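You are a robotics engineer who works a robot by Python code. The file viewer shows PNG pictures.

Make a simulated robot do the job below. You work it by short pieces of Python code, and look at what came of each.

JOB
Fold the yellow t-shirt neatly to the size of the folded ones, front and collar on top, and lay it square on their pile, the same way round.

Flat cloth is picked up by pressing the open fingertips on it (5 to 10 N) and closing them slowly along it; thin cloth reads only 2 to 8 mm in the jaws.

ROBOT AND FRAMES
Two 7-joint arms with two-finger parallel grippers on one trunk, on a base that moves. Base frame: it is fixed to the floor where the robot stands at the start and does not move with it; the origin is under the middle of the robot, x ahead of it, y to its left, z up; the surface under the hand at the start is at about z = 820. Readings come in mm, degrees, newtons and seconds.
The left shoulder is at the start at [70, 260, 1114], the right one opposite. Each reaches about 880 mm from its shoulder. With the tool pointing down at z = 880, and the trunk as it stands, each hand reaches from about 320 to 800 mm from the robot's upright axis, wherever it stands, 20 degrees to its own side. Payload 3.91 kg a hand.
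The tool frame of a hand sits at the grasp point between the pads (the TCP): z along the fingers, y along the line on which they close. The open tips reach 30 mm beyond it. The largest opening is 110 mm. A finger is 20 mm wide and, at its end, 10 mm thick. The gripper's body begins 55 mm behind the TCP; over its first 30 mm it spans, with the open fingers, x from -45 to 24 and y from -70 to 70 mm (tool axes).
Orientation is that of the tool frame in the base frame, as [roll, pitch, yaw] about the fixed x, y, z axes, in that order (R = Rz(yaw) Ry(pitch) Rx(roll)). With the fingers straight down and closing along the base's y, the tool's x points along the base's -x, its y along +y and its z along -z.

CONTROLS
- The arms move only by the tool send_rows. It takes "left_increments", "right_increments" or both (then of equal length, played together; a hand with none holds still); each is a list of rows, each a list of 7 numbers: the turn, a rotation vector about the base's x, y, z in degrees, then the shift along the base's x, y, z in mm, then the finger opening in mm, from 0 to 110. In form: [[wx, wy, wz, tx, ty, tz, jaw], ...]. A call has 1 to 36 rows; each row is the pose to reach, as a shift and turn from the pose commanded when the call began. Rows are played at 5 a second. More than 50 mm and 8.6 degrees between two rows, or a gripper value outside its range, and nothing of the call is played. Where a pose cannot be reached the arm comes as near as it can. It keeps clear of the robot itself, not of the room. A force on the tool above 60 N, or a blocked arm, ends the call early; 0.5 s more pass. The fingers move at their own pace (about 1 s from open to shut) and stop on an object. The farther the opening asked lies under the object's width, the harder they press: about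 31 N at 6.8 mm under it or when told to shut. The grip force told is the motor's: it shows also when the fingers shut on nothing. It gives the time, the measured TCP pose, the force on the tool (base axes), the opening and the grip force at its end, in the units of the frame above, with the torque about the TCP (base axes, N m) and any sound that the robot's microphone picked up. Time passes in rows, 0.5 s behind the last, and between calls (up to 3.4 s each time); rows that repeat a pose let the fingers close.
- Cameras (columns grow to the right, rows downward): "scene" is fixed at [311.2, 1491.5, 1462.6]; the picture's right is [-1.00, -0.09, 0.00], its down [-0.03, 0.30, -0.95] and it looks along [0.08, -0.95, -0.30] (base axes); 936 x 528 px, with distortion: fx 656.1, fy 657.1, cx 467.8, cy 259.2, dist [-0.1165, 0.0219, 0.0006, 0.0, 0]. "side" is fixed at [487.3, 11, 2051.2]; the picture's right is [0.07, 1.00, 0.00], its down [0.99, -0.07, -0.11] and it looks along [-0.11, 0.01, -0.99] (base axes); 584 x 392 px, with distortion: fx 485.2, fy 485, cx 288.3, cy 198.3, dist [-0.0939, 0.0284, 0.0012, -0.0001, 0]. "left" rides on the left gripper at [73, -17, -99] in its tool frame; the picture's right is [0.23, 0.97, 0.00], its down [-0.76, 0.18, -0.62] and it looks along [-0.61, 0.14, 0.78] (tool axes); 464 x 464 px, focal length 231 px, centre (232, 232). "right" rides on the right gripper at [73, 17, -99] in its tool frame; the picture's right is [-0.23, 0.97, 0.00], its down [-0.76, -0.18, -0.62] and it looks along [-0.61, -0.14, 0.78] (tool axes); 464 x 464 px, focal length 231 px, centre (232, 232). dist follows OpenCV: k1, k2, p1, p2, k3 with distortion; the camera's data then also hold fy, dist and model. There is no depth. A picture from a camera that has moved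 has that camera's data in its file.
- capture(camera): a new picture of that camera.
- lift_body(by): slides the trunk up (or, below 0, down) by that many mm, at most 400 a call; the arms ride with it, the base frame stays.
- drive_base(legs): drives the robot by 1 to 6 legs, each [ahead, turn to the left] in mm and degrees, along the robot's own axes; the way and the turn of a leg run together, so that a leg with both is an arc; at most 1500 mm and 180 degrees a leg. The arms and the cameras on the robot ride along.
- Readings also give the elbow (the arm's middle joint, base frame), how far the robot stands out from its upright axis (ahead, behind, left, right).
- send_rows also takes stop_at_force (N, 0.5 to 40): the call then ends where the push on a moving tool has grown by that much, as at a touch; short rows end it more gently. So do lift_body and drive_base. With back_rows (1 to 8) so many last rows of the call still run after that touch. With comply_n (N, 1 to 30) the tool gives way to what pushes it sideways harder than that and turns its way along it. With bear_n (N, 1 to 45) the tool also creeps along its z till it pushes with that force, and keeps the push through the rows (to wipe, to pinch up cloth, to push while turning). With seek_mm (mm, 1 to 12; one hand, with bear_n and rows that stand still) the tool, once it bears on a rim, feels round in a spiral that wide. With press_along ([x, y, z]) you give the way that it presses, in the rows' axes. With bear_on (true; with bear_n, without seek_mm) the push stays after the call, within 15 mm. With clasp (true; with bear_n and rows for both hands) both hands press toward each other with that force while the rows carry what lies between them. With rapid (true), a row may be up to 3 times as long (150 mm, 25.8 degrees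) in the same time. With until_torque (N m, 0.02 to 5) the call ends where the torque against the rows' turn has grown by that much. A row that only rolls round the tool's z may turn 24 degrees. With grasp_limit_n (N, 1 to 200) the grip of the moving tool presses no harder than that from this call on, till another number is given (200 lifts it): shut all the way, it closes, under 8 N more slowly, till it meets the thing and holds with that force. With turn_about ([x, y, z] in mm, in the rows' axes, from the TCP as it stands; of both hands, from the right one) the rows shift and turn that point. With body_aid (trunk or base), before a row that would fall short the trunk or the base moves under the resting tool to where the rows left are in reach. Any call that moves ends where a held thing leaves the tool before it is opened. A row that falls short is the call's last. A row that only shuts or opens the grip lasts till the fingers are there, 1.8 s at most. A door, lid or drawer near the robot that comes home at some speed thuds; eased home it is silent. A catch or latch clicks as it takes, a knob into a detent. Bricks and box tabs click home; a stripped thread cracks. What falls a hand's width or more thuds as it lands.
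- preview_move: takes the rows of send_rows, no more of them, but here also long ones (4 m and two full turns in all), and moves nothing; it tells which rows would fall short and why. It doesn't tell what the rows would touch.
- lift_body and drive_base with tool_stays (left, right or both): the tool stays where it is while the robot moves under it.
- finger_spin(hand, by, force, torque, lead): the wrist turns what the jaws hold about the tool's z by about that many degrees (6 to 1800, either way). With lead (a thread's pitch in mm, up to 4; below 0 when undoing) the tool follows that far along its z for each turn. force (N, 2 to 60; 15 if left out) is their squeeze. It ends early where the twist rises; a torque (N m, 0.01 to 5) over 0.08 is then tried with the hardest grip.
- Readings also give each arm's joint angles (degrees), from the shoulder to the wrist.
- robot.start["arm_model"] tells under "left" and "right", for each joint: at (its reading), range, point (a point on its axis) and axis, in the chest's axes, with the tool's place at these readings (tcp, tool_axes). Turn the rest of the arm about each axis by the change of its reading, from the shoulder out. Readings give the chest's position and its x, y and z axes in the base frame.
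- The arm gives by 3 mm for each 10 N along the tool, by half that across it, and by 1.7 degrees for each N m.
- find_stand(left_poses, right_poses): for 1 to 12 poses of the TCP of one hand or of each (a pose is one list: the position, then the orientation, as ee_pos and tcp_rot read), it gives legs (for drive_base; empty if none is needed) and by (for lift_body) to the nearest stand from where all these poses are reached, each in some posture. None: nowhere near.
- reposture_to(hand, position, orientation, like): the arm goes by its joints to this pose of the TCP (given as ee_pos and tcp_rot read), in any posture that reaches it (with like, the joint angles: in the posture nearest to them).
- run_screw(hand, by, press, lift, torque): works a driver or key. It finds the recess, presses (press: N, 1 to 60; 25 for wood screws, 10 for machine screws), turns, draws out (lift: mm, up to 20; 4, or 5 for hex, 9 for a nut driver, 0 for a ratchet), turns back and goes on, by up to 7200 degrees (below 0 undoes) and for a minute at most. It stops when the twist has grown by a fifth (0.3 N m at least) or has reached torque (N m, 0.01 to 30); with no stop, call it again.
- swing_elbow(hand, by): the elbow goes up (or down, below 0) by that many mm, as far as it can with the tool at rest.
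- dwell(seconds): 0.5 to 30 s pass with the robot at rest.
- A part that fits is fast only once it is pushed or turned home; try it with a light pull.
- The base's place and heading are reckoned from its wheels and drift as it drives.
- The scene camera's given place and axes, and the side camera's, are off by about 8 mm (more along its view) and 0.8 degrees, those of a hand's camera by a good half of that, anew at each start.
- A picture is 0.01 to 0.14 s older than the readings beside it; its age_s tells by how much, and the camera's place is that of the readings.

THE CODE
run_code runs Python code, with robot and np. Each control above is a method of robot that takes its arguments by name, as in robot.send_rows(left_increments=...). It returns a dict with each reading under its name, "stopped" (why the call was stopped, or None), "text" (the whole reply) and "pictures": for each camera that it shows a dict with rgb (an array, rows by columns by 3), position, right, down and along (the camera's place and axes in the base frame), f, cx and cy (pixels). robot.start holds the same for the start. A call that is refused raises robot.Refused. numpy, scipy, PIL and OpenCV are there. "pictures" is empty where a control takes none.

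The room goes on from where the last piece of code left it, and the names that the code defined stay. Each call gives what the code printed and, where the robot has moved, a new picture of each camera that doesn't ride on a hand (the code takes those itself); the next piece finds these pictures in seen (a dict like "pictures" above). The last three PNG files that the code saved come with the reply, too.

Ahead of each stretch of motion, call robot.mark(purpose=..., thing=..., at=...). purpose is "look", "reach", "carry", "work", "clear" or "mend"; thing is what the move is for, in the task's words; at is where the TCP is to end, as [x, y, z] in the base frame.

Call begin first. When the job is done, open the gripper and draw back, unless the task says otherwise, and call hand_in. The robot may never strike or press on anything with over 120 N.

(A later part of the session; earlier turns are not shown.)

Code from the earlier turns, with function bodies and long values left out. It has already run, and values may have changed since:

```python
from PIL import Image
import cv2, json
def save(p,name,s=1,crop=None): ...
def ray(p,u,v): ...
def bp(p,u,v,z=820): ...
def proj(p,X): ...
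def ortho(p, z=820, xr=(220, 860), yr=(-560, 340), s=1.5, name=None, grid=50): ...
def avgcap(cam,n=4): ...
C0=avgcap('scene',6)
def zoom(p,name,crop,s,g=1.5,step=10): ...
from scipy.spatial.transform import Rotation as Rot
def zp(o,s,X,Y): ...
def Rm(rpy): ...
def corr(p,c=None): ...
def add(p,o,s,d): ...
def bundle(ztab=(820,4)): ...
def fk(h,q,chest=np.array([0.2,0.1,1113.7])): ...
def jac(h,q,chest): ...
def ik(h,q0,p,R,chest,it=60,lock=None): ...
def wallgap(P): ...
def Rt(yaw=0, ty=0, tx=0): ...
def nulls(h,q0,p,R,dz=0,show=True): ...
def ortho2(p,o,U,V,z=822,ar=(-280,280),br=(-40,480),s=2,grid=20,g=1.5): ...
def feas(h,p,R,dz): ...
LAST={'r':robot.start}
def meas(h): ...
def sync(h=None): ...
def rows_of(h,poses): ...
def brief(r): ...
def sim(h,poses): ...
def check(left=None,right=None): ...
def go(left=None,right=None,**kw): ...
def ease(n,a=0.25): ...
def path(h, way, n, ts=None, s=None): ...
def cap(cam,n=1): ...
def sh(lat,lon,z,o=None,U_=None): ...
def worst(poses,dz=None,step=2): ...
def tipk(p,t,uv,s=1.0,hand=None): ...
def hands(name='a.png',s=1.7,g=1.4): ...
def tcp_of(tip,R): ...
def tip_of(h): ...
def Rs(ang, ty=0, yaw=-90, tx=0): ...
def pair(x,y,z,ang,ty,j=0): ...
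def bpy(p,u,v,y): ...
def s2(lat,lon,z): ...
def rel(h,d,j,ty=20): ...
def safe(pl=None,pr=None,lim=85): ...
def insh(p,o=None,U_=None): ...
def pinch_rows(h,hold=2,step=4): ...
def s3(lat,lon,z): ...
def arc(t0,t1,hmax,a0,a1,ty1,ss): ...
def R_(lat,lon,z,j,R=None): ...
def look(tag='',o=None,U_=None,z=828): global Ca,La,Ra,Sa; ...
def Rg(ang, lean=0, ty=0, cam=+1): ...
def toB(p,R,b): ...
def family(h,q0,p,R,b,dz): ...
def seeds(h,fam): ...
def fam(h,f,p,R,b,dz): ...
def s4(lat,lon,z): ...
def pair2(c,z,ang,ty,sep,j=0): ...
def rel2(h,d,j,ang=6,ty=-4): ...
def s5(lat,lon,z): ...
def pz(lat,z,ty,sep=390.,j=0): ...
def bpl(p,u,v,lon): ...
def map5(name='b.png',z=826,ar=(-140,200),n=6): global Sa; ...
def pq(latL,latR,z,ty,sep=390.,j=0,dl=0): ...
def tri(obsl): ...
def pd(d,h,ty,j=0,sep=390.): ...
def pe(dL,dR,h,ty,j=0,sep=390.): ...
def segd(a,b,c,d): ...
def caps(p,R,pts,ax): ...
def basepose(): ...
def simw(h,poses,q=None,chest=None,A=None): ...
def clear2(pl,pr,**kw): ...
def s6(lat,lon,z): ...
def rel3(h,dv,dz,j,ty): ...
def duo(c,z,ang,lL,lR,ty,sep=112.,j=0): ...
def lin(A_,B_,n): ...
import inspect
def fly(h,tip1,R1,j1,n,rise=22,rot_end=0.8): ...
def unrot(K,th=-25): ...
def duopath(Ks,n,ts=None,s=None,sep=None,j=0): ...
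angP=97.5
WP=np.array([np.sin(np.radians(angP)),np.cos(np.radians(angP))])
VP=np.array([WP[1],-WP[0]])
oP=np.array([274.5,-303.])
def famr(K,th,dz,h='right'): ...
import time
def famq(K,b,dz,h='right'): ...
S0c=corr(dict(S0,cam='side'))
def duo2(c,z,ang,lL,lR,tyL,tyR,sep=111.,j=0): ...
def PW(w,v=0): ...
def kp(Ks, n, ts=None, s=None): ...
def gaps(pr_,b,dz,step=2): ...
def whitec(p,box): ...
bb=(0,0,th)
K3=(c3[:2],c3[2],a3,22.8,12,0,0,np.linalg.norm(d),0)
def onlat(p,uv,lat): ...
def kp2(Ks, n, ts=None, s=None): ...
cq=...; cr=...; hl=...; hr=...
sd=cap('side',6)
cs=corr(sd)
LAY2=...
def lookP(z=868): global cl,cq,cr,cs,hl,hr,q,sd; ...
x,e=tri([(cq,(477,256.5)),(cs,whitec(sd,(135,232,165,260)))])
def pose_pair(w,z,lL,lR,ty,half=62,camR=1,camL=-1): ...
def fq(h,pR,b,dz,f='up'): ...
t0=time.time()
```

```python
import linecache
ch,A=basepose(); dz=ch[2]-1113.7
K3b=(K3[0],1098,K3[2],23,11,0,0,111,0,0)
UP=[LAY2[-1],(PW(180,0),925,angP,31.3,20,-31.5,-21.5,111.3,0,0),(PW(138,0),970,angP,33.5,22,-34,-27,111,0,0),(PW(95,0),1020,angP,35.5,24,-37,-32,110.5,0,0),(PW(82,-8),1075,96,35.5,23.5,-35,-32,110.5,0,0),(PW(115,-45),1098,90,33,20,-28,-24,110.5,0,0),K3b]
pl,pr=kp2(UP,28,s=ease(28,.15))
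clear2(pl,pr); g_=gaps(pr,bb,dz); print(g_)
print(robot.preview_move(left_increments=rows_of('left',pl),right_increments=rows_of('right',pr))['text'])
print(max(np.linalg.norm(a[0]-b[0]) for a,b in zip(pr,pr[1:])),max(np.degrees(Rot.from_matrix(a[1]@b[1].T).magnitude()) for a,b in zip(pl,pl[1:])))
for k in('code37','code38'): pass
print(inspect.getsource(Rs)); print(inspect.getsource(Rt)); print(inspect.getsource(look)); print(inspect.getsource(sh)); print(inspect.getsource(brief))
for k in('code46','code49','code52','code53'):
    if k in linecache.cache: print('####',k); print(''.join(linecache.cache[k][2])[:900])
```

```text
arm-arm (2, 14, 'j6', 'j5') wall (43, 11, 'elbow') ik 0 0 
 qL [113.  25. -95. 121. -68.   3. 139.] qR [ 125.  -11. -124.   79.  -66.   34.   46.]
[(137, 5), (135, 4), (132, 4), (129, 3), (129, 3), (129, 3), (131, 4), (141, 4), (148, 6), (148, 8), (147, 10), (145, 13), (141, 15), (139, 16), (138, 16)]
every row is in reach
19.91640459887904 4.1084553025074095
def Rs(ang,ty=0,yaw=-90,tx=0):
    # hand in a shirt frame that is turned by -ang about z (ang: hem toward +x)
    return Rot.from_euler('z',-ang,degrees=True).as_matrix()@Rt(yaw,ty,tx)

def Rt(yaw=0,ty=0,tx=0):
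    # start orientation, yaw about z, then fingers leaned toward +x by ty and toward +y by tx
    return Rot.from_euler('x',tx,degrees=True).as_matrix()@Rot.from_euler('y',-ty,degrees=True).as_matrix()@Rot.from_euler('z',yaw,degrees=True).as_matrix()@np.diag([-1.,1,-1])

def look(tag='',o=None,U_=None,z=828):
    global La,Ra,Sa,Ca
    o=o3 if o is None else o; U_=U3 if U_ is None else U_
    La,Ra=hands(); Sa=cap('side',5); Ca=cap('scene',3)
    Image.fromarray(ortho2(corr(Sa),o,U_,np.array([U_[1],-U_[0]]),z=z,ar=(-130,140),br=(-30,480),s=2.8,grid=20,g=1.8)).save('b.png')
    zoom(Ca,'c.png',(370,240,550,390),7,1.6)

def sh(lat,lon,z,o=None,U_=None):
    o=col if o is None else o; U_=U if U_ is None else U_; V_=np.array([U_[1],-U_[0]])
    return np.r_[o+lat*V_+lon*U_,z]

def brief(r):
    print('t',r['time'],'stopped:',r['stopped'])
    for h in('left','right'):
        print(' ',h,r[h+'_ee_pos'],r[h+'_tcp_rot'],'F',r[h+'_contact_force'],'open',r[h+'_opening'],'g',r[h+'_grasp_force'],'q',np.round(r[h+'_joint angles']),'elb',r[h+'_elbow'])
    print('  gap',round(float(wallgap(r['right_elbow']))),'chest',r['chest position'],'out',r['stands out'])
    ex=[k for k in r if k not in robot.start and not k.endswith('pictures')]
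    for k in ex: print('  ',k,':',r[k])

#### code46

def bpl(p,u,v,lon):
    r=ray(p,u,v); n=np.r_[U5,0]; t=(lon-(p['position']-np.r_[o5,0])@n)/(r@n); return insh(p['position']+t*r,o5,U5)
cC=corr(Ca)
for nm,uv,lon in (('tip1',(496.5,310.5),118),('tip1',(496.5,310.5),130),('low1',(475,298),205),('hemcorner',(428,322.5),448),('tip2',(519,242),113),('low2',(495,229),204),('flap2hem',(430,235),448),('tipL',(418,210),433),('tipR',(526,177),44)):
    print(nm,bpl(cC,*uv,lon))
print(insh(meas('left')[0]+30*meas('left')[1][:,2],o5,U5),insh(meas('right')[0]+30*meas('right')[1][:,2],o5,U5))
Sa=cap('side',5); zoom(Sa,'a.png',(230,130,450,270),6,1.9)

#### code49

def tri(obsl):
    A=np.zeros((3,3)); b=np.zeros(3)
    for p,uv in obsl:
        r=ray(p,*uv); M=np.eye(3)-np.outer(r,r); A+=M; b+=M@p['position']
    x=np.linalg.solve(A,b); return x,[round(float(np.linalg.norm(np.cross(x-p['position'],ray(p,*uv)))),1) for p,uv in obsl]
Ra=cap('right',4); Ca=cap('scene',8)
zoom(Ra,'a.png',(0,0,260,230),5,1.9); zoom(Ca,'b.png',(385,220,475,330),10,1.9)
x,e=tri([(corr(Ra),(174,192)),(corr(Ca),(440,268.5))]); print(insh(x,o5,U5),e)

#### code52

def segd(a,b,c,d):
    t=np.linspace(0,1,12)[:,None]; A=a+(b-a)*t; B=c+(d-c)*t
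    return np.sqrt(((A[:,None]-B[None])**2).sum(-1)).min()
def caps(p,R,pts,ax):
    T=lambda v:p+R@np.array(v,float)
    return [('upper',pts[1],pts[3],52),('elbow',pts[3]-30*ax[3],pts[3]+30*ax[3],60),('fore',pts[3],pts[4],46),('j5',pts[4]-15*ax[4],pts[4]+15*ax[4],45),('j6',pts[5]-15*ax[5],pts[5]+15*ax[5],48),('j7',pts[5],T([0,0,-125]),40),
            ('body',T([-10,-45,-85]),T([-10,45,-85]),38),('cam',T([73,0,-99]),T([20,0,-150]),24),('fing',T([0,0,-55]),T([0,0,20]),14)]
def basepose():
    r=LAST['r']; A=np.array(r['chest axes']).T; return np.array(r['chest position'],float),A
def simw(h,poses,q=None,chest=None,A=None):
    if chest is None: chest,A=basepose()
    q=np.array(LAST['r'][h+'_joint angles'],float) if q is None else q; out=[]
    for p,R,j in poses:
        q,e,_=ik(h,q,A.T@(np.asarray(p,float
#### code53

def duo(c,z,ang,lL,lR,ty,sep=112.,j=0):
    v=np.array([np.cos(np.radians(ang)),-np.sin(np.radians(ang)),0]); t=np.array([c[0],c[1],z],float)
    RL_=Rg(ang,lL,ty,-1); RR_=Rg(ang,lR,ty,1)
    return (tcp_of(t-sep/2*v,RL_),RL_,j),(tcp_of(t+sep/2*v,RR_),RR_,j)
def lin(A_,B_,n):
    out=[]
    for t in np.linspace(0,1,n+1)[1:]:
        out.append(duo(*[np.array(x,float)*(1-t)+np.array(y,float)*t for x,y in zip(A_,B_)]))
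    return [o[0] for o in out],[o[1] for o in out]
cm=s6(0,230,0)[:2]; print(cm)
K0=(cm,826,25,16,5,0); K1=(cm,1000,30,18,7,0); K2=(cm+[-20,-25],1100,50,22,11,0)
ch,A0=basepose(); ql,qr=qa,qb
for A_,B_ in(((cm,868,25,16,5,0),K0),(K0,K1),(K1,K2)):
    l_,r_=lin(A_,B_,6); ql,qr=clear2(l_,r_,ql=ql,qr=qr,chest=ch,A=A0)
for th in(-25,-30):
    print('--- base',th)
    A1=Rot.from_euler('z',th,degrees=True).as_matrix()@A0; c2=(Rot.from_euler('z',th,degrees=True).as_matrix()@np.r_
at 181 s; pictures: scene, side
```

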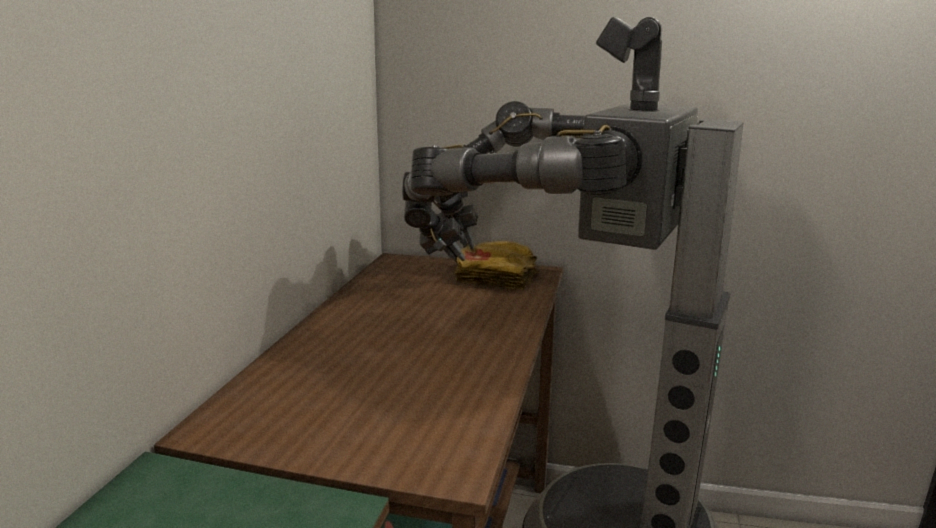

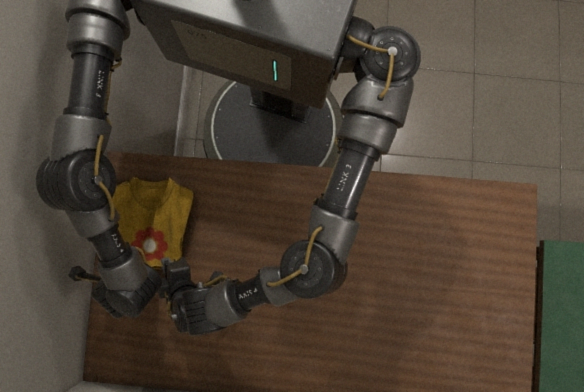

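```python
robot.mark(purpose='mend',thing='yellow t-shirt: lift it off the pile again, its shoulders flared out',at=[float(x) for x in pr[-1][0]])
r=go(pl,pr)
hl=cap('left',4); hr=cap('right',4); cl,cr=corr(hl),corr(hr)
a=ortho2(cr,oP,WP,VP,z=856,ar=(-130,130),br=(-40,260),s=2.6); b=ortho2(cl,oP,WP,VP,z=856,ar=(-130,130),br=(-40,260),s=2.6)
Image.fromarray(np.hstack([a,b])).save('a.png'); hands('b.png')
q=cap('scene',4); zoom(q,'c.png',(400,160,580,310),6,1.7)
```

```text
t 186.6 stopped: None
  left [475.9, -113.7, 1125.4] [179.8, 22.8, 106.8] F [-0.4, 0.5, -0.5] open 4.4 g 31.1 q [114.  25. -97. 121. -66.   3. 139.] elb [517.0, 207.9, 1392.0]
  right [509.5, -225.2, 1127.5] [-180.0, -10.9, -73.2] F [-0.2, 0.1, -0.5] open 6.0 g 9.8 q [ 127.  -11. -126.   80.  -63.   36.   48.] elb [283.0, -295.0, 1455.0]
  gap 162 chest [0.4, 0.0, 1249.8] out [610.0, 280.0, 460.0, 330.0]
   left joints allow a turn about the tool's z of : [180.0, -30.0]
   right joints allow a turn about the tool's z of : [130.0, -90.0]
at 188 s; pictures: scene, side, a.png, b.png, c.png
```

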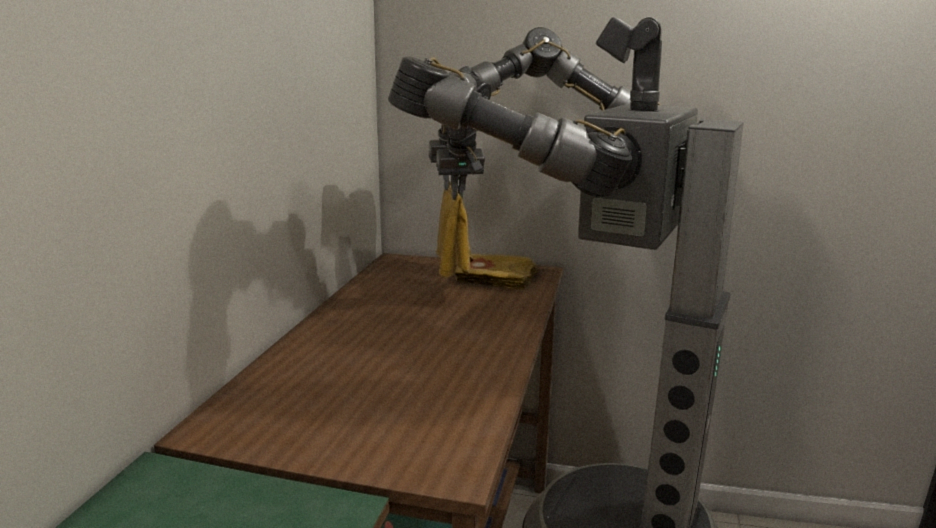

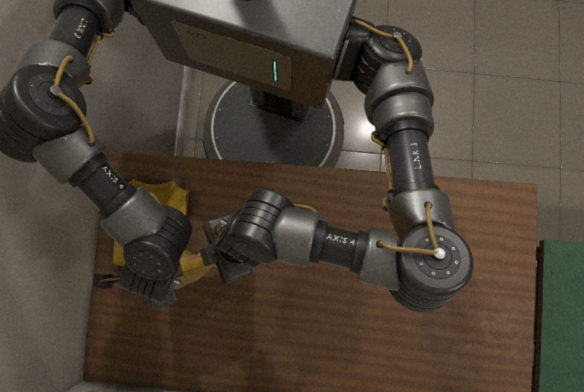

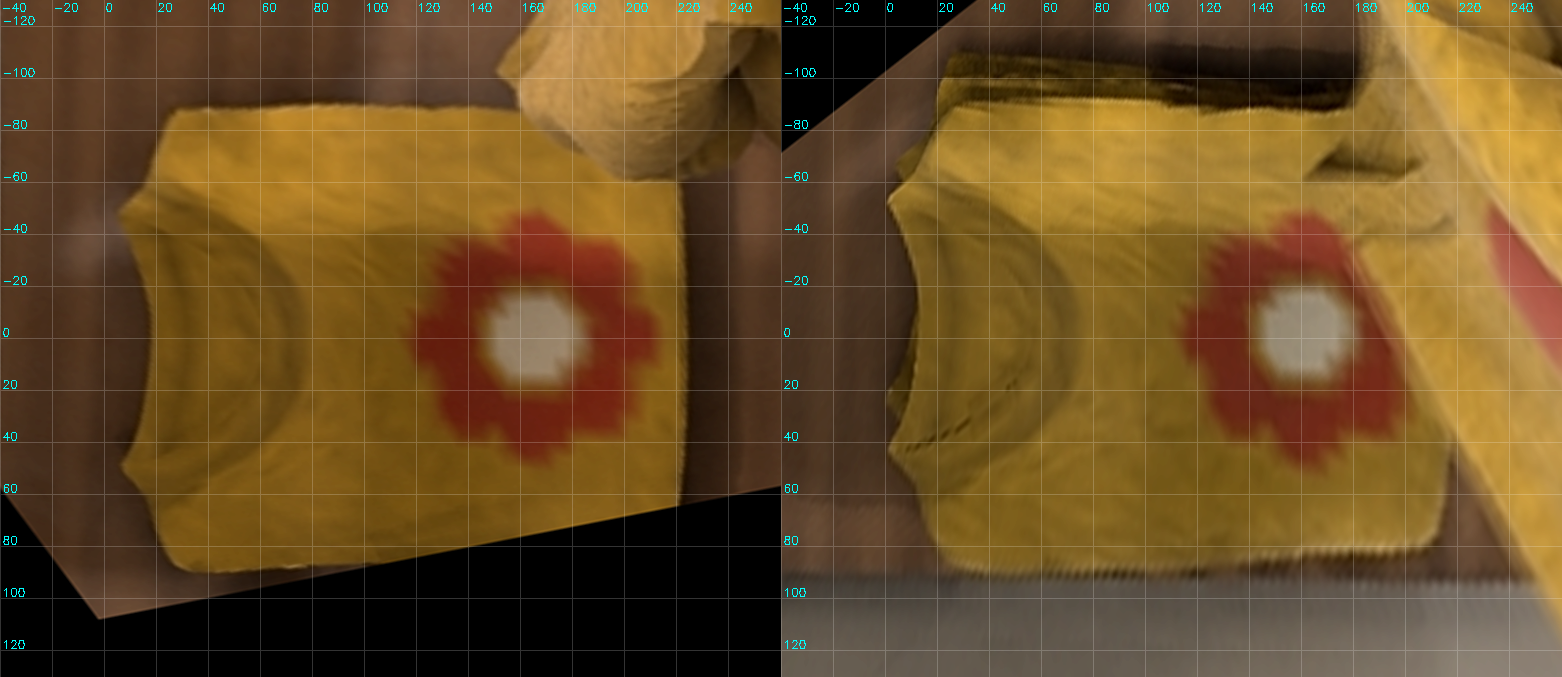

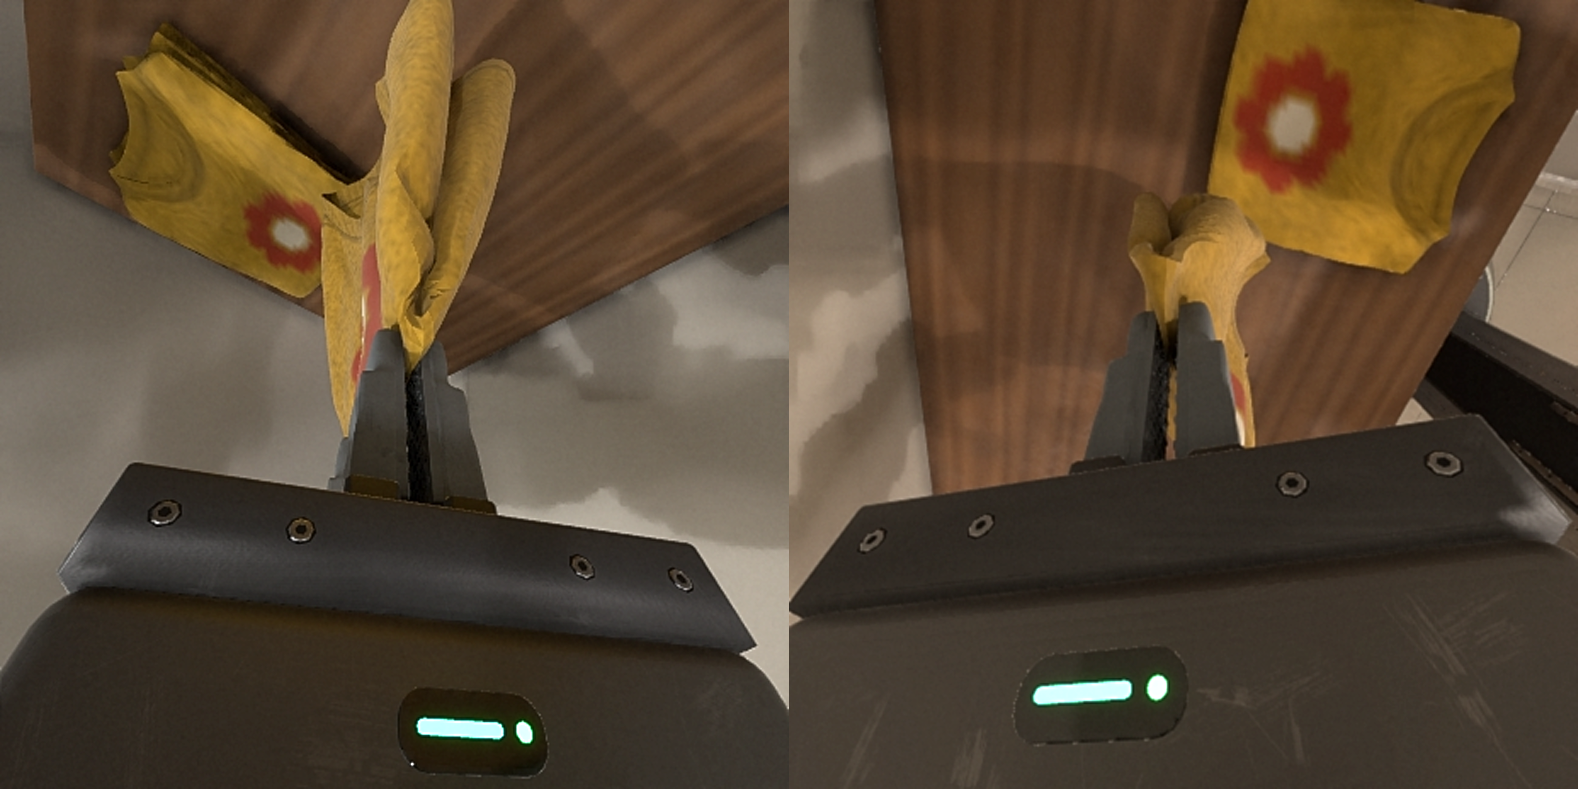

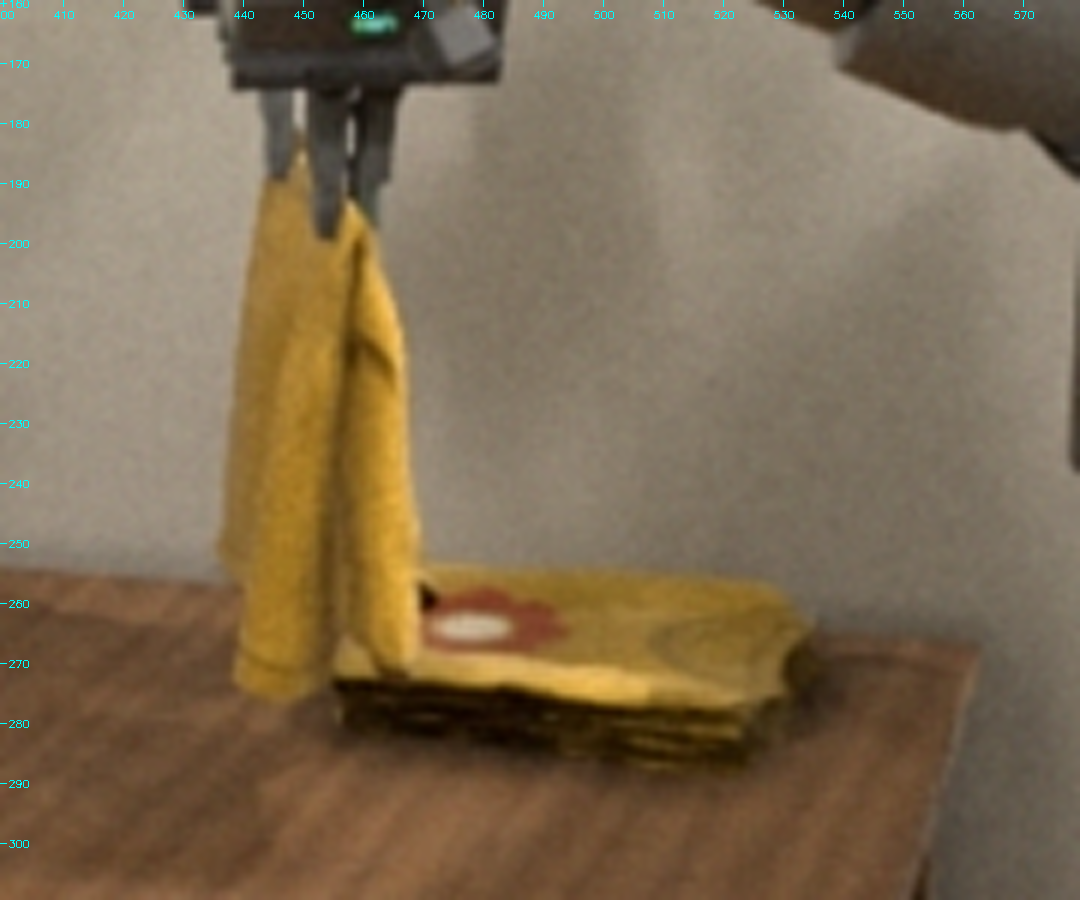

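```python
Rz=Rot.from_euler('z',23,degrees=True).as_matrix()
robot.mark(purpose='mend',thing='yellow t-shirt: take it back to the free part of the table',at=[float(x) for x in Rz@meas('right')[0]])
r=robot.drive_base(legs=[[0,23]]); LAST['r']=r; sync(); brief(r)
print(r['robot x, y, heading'],r['chest position'],r['chest axes'])
hl=cap('left',4); hr=cap('right',4); q=cap('scene',6); cl,cr,cq=corr(hl),corr(hr),corr(q)
zoom(hl,'a.png',(160,0,340,280),4,1.6); zoom(hr,'b.png',(170,100,310,280),6,1.6); zoom(q,'c.png',(385,195,475,315),9,1.7)
```

```text
t 190.2 stopped: None
  left [482.8, 81.0, 1126.1] [179.9, 23.2, 129.5] F [-0.4, 0.3, -0.7] open 4.4 g 30.9 q [114.  25. -97. 121. -66.   3. 139.] elb [395.0, 394.0, 1392.0]
  right [557.4, -9.0, 1127.6] [-179.9, -11.0, -50.5] F [-0.1, 0.3, -0.4] open 6.0 g 9.1 q [ 127.  -11. -126.   80.  -63.   36.   48.] elb [375.0, -162.0, 1455.0]
  gap 307 chest [0.2, 1.1, 1249.8] out [610.0, 280.0, 460.0, 330.0]
[1.5, 2.7, 0.1] [0.2, 1.1, 1249.8] [[1.0, 0.0028, -0.0001], [-0.0028, 1.0, -0.001], [0.0001, 0.001, 1.0]]
at 191 s; pictures: scene, side, a.png, b.png, c.png
```

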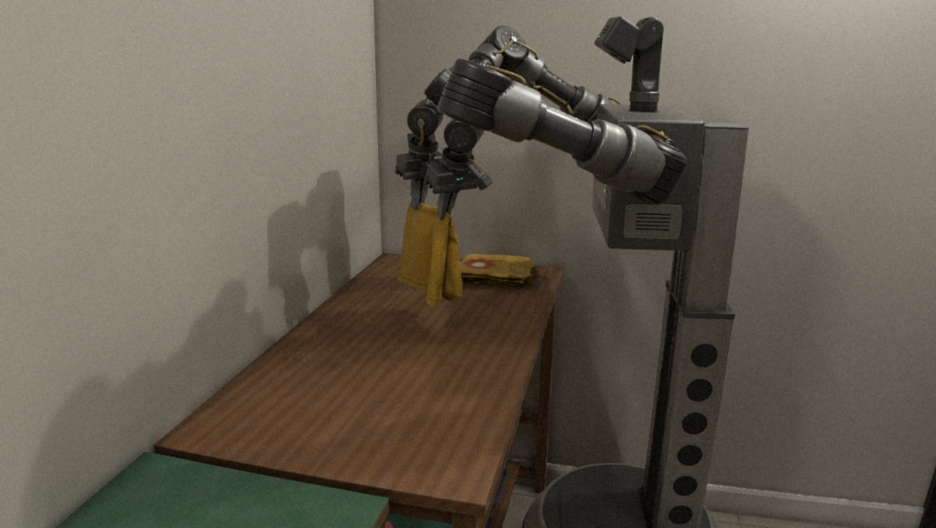

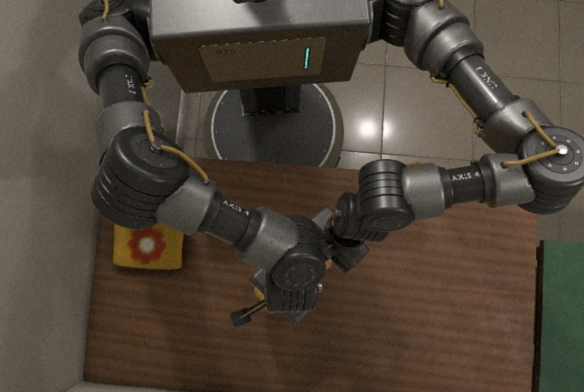

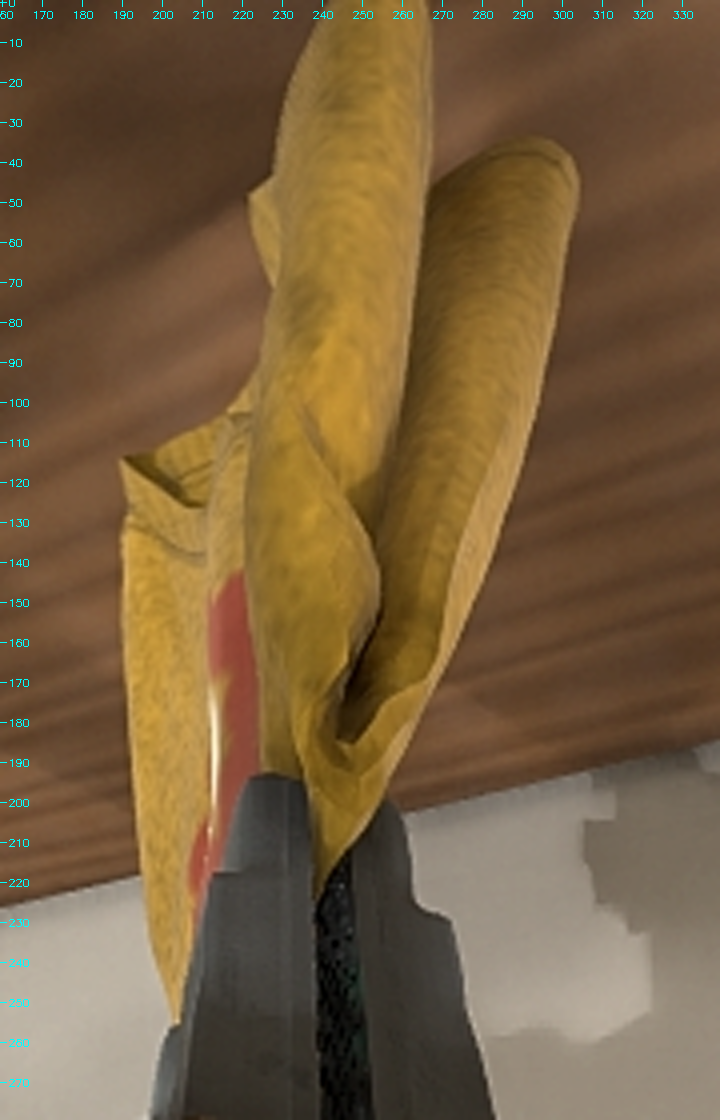

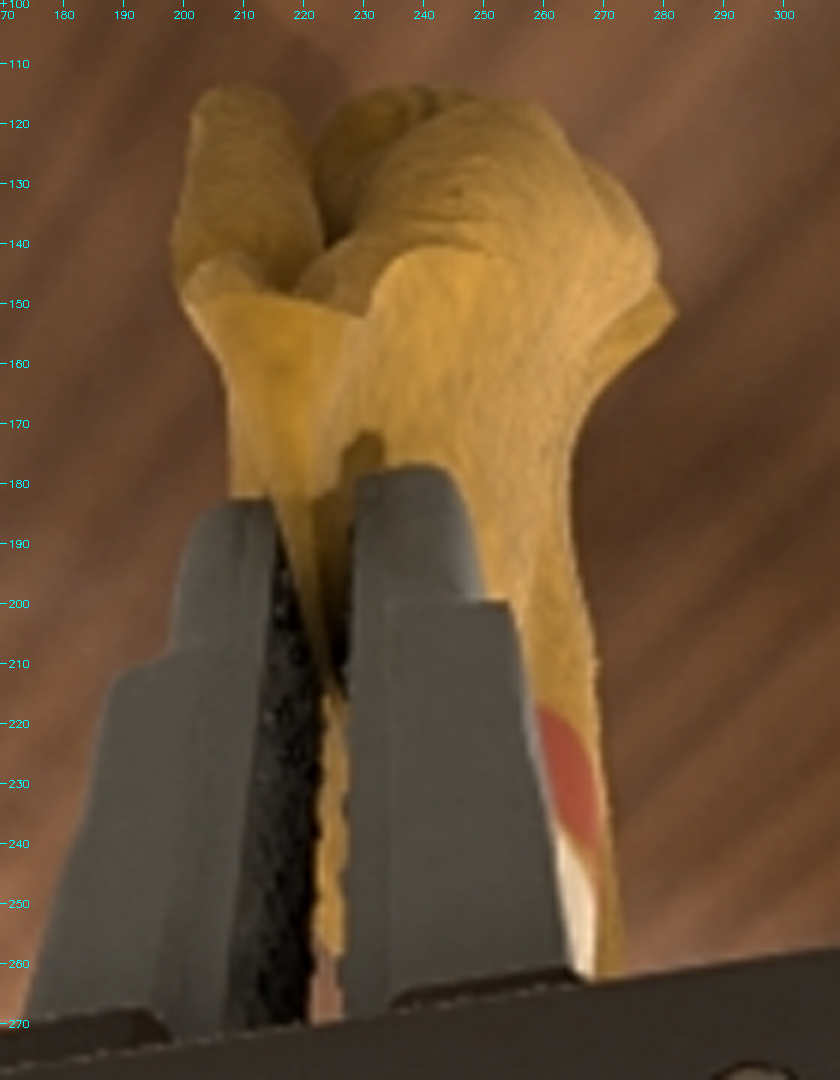

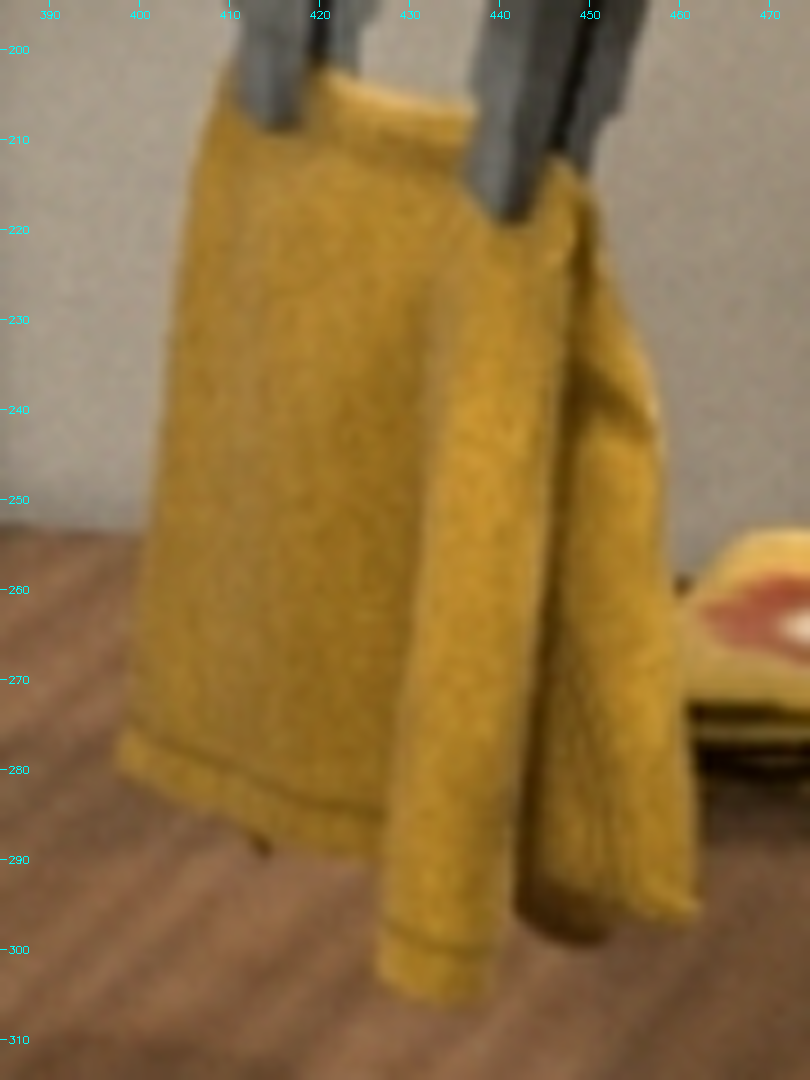

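```python
tl,tr=tip_of('left'),tip_of('right'); c3=((tl+tr)/2); d=tr-tl; a3=-np.degrees(np.arctan2(d[1],d[0]))
KA=(c3[:2],c3[2],a3,23.2,11,0,0,np.linalg.norm(d),0,0)
cc=np.array([495.,70.])
DN=[KA,(cc+[8,-8],1070,33,21,8,0,0,111.5,0,0),(cc,1025,27,20,6,0,0,111.5,0,0),(cc,945,27,20,6,0,0,111.5,0,0)]
pl,pr=kp2(DN,18,ts=np.array([0,.3,.48,1.]))
clear2(pl,pr)
ang7=27.; U7=np.array([np.sin(np.radians(ang7)),np.cos(np.radians(ang7))]); V7=np.array([U7[1],-U7[0]])
def look7(z=828,br=(-260,260),ar=(-170,170)):
    global hl,hr,q,sd,cl,cr,cq,cs
    hl=cap('left',4); hr=cap('right',4); q=cap('scene',6); sd=cap('side',6); cl,cr,cq,cs=corr(hl),corr(hr),corr(q),corr(sd)
    im=np.hstack([cv2.resize(p['rgb'],None,fx=1.7,fy=1.7,interpolation=cv2.INTER_CUBIC) for p in(hl,hr)]); Image.fromarray(np.clip(im*1.6,0,255).astype(np.uint8)).save('b.png')
    zoom(q,'c.png',(340,230,540,380),5.5,1.8)
    Image.fromarray(ortho2(cs,cc,U7,V7,z=z,ar=ar,br=br,s=2.3,g=1.8)).save('a.png')
if safe(pl,pr):
    robot.mark(purpose='mend',thing='yellow t-shirt: spread it on the table again',at=[float(x) for x in pr[-1][0]])
    r=go(pl,pr); look7()
```

```text
arm-arm (16, 17, 'j5', 'j5') wall (116, 17, 'upper') ik 15 0 
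 qL [ 89.  20. -94. 130. -84. -23. 172.] qR [ 111.  -17. -131.   78.  -50.   24.   34.]
left rows 18 max step 19.8 deg 3.8 ik err 16.0 end q [ 89.  20. -94. 130. -84. -23. 172.] min gap elbow 833
right rows 18 max step 20.0 deg 3.8 ik err 0.1 end q [ 111.  -17. -131.   78.  -50.   24.   34.] min gap elbow 310
left hand would fall short: row 8, 9, 10, 11, 12, 13, 14 (row 8: joint 7 at its end (1 is at the shoulder); short by 10.0 mm and 2.0 degrees; another posture of the arm reaches the last pose; with body_aid the robot looks for a place from which the rows are in reach)
worst gap 298
at 191 s; pictures: scene, side
```

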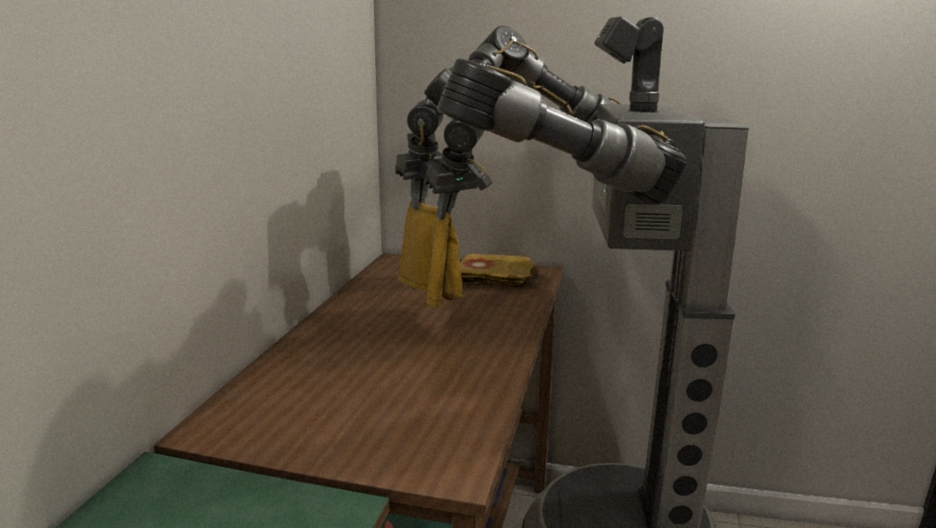

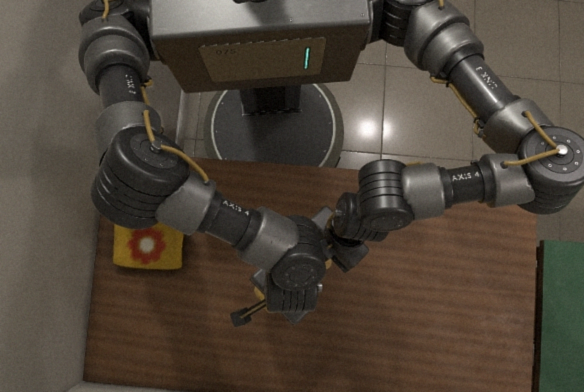

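```python
cc=np.array([522.,55.]); ang7=30.; U7=np.array([np.sin(np.radians(ang7)),np.cos(np.radians(ang7))]); V7=np.array([U7[1],-U7[0]])
DN=[KA,(cc+[2,-8],1070,36,21,8,0,0,111.5,0,0),(cc,1025,30,20,7,0,0,111.5,0,0),(cc,945,30,20,7,0,0,111.5,0,0)]
pl,pr=kp2(DN,18,ts=np.array([0,.28,.48,1.]))
clear2(pl,pr)
if safe(pl,pr):
    robot.mark(purpose='mend',thing='yellow t-shirt: spread it on the table again',at=[float(x) for x in pr[-1][0]])
    r=go(pl,pr); look7()
```

```text
arm-arm (18, 17, 'j5', 'j5') wall (116, 17, 'upper') ik 0 0 
 qL [  99.   18. -108.  123.  -67.  -20.  163.] qR [ 110.  -16. -134.   74.  -50.   25.   33.]
left rows 18 max step 17.2 deg 3.3 ik err 0.1 end q [  99.   18. -108.  123.  -67.  -20.  163.] min gap elbow 822
right rows 18 max step 17.6 deg 3.4 ik err 0.1 end q [ 110.  -16. -134.   74.  -50.   25.   33.] min gap elbow 309
every row is in reach
worst gap 297
t 195.4 stopped: None
  left [464.8, 87.0, 972.9] [-179.9, 19.9, 149.9] F [-0.3, 0.4, -0.2] open 4.4 g 31.3 q [  99.   18. -108.  123.  -67.  -20.  162.] elb [435.0, 350.0, 1298.0]
  right [567.4, 27.9, 975.0] [-179.7, -6.9, -30.2] F [-0.1, 0.3, -0.2] open 6.0 g 9.9 q [ 105.  -12. -122.   71.  -63.   18.   26.] elb [426.0, -151.0, 1327.0]
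  gap 325 chest [0.3, 0.1, 1250.1] out [630.0, 280.0, 420.0, 330.0]
   left joints allow a turn about the tool's z of : [330.0, -10.0]
   right joints allow a turn about the tool's z of : [150.0, -210.0]
at 195 s; pictures: scene, side, b.png, c.png, a.png
```

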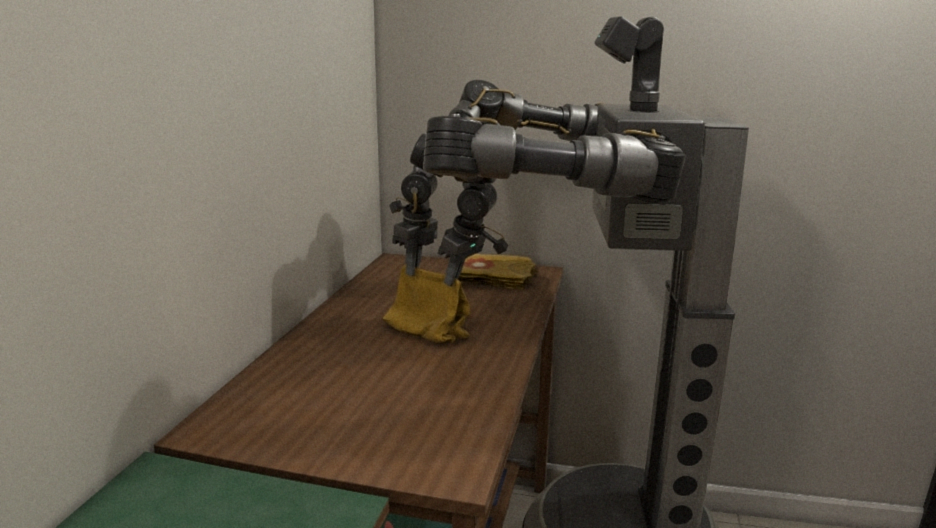

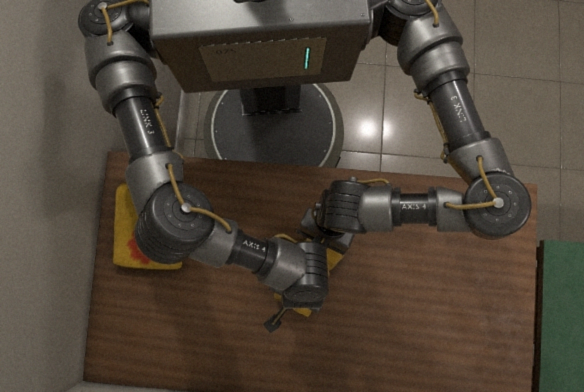

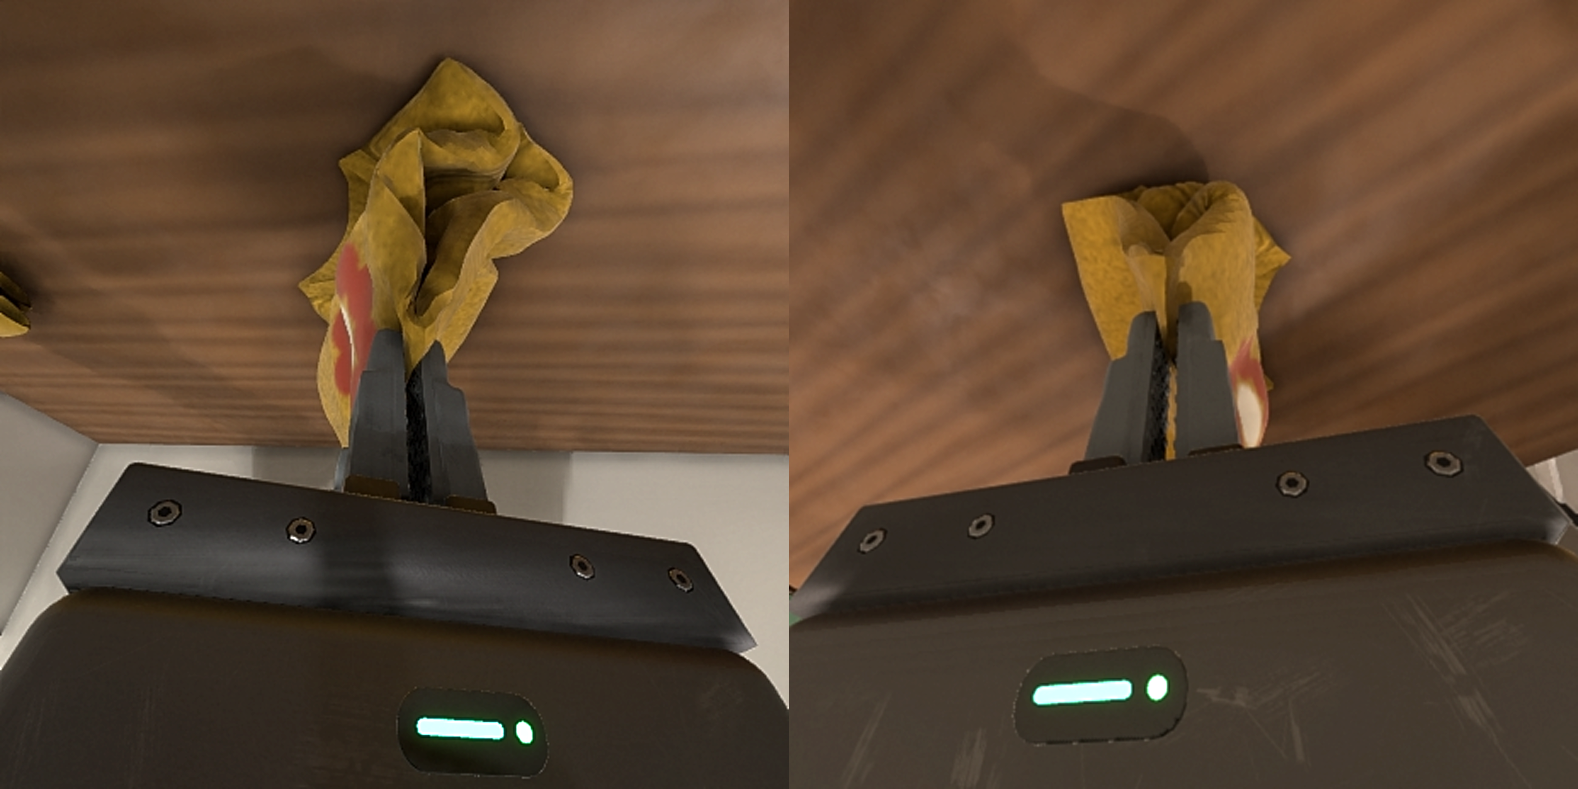

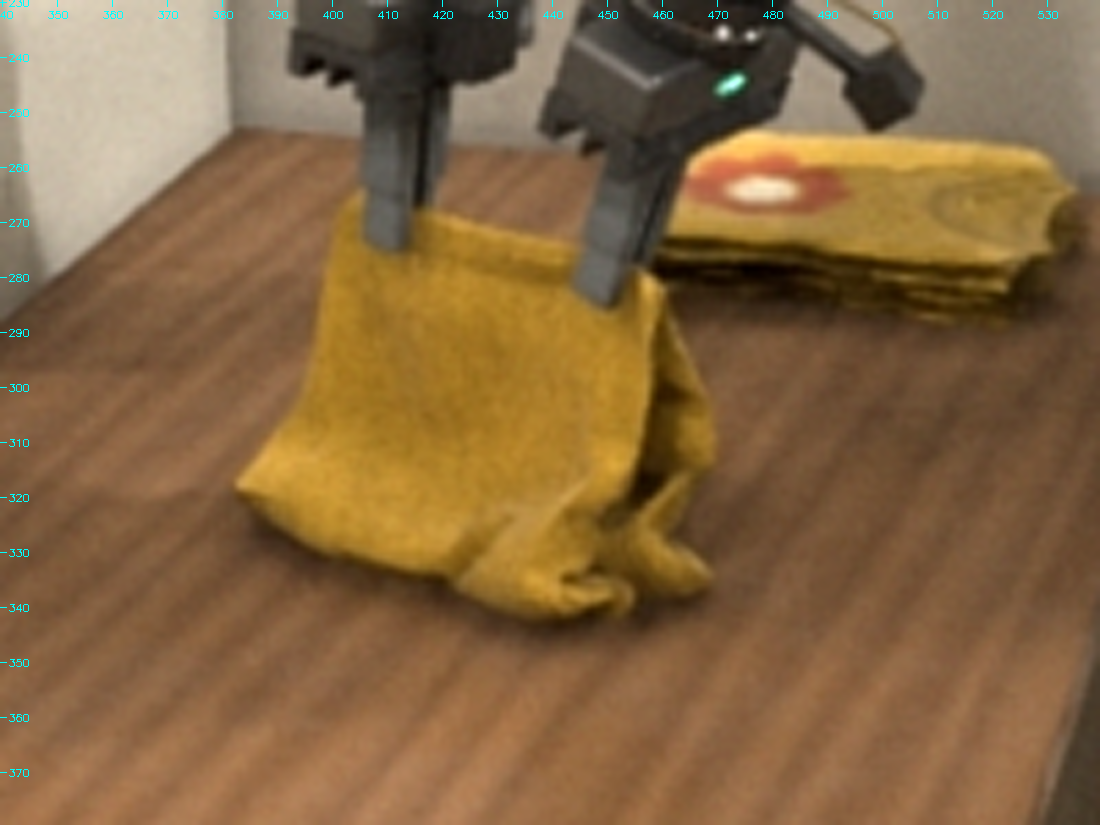

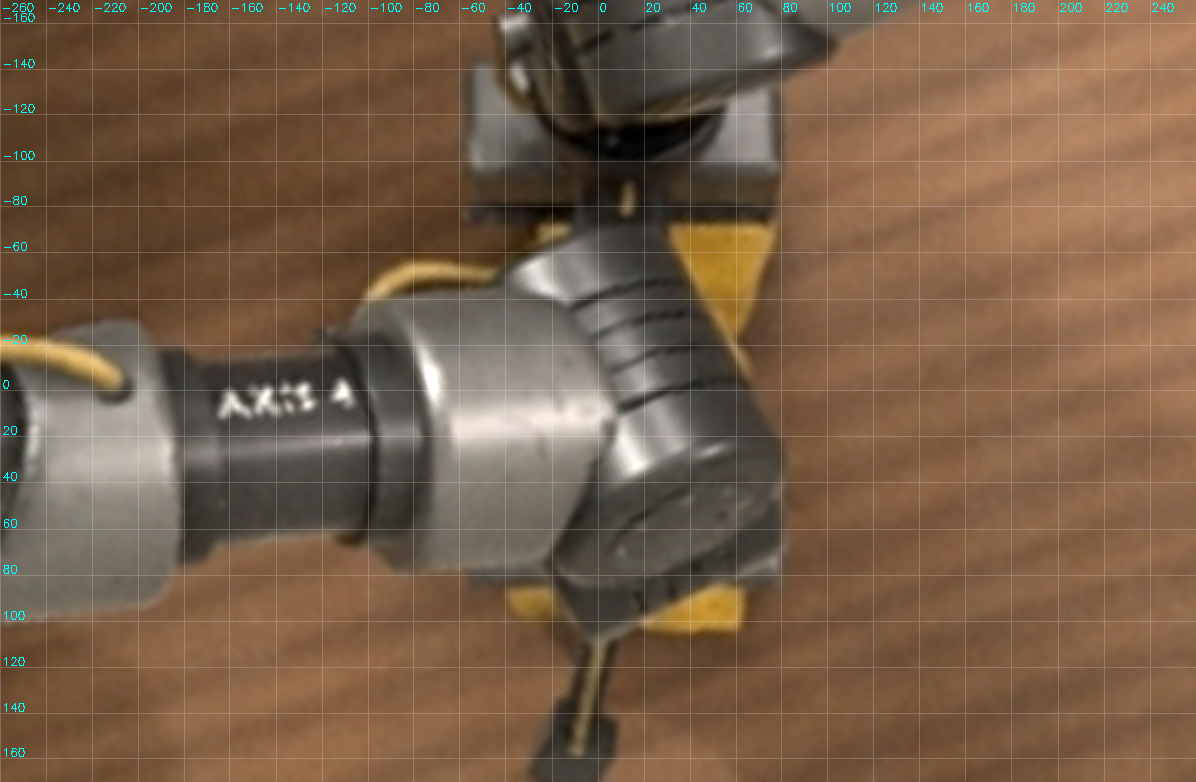

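```python
a=ortho2(cl,cc,U7,V7,z=826,ar=(-170,60),br=(-110,120),s=3.4,grid=20,g=1.7); b=ortho2(cr,cc,U7,V7,z=826,ar=(-60,170),br=(-110,120),s=3.4,grid=20,g=1.7)
Image.fromarray(np.hstack([a,b])).save('a.png')
zoom(hl,'b.png',(165,20,350,230),5,1.8)
for nm,obs in dict(sh=[(cl,(264,34)),(cq,(469,335))],hemn=[(cl,(308,73)),(cq,(454,339))],tipfar=[(cl,(176,168)),(cr,(295,152))]).items():
    x,e=tri(obs); print(nm,insh(x,cc,U7),e)
```

```text
sh [-109.6   -2.3  825.4] [0.7, 0.7]
hemn [-96.   39.4 827.8] [0.2, 0.2]
tipfar [ 40.4 -65.  827.4] [0.5, 0.5]
at 195 s; pictures: a.png, b.png
```

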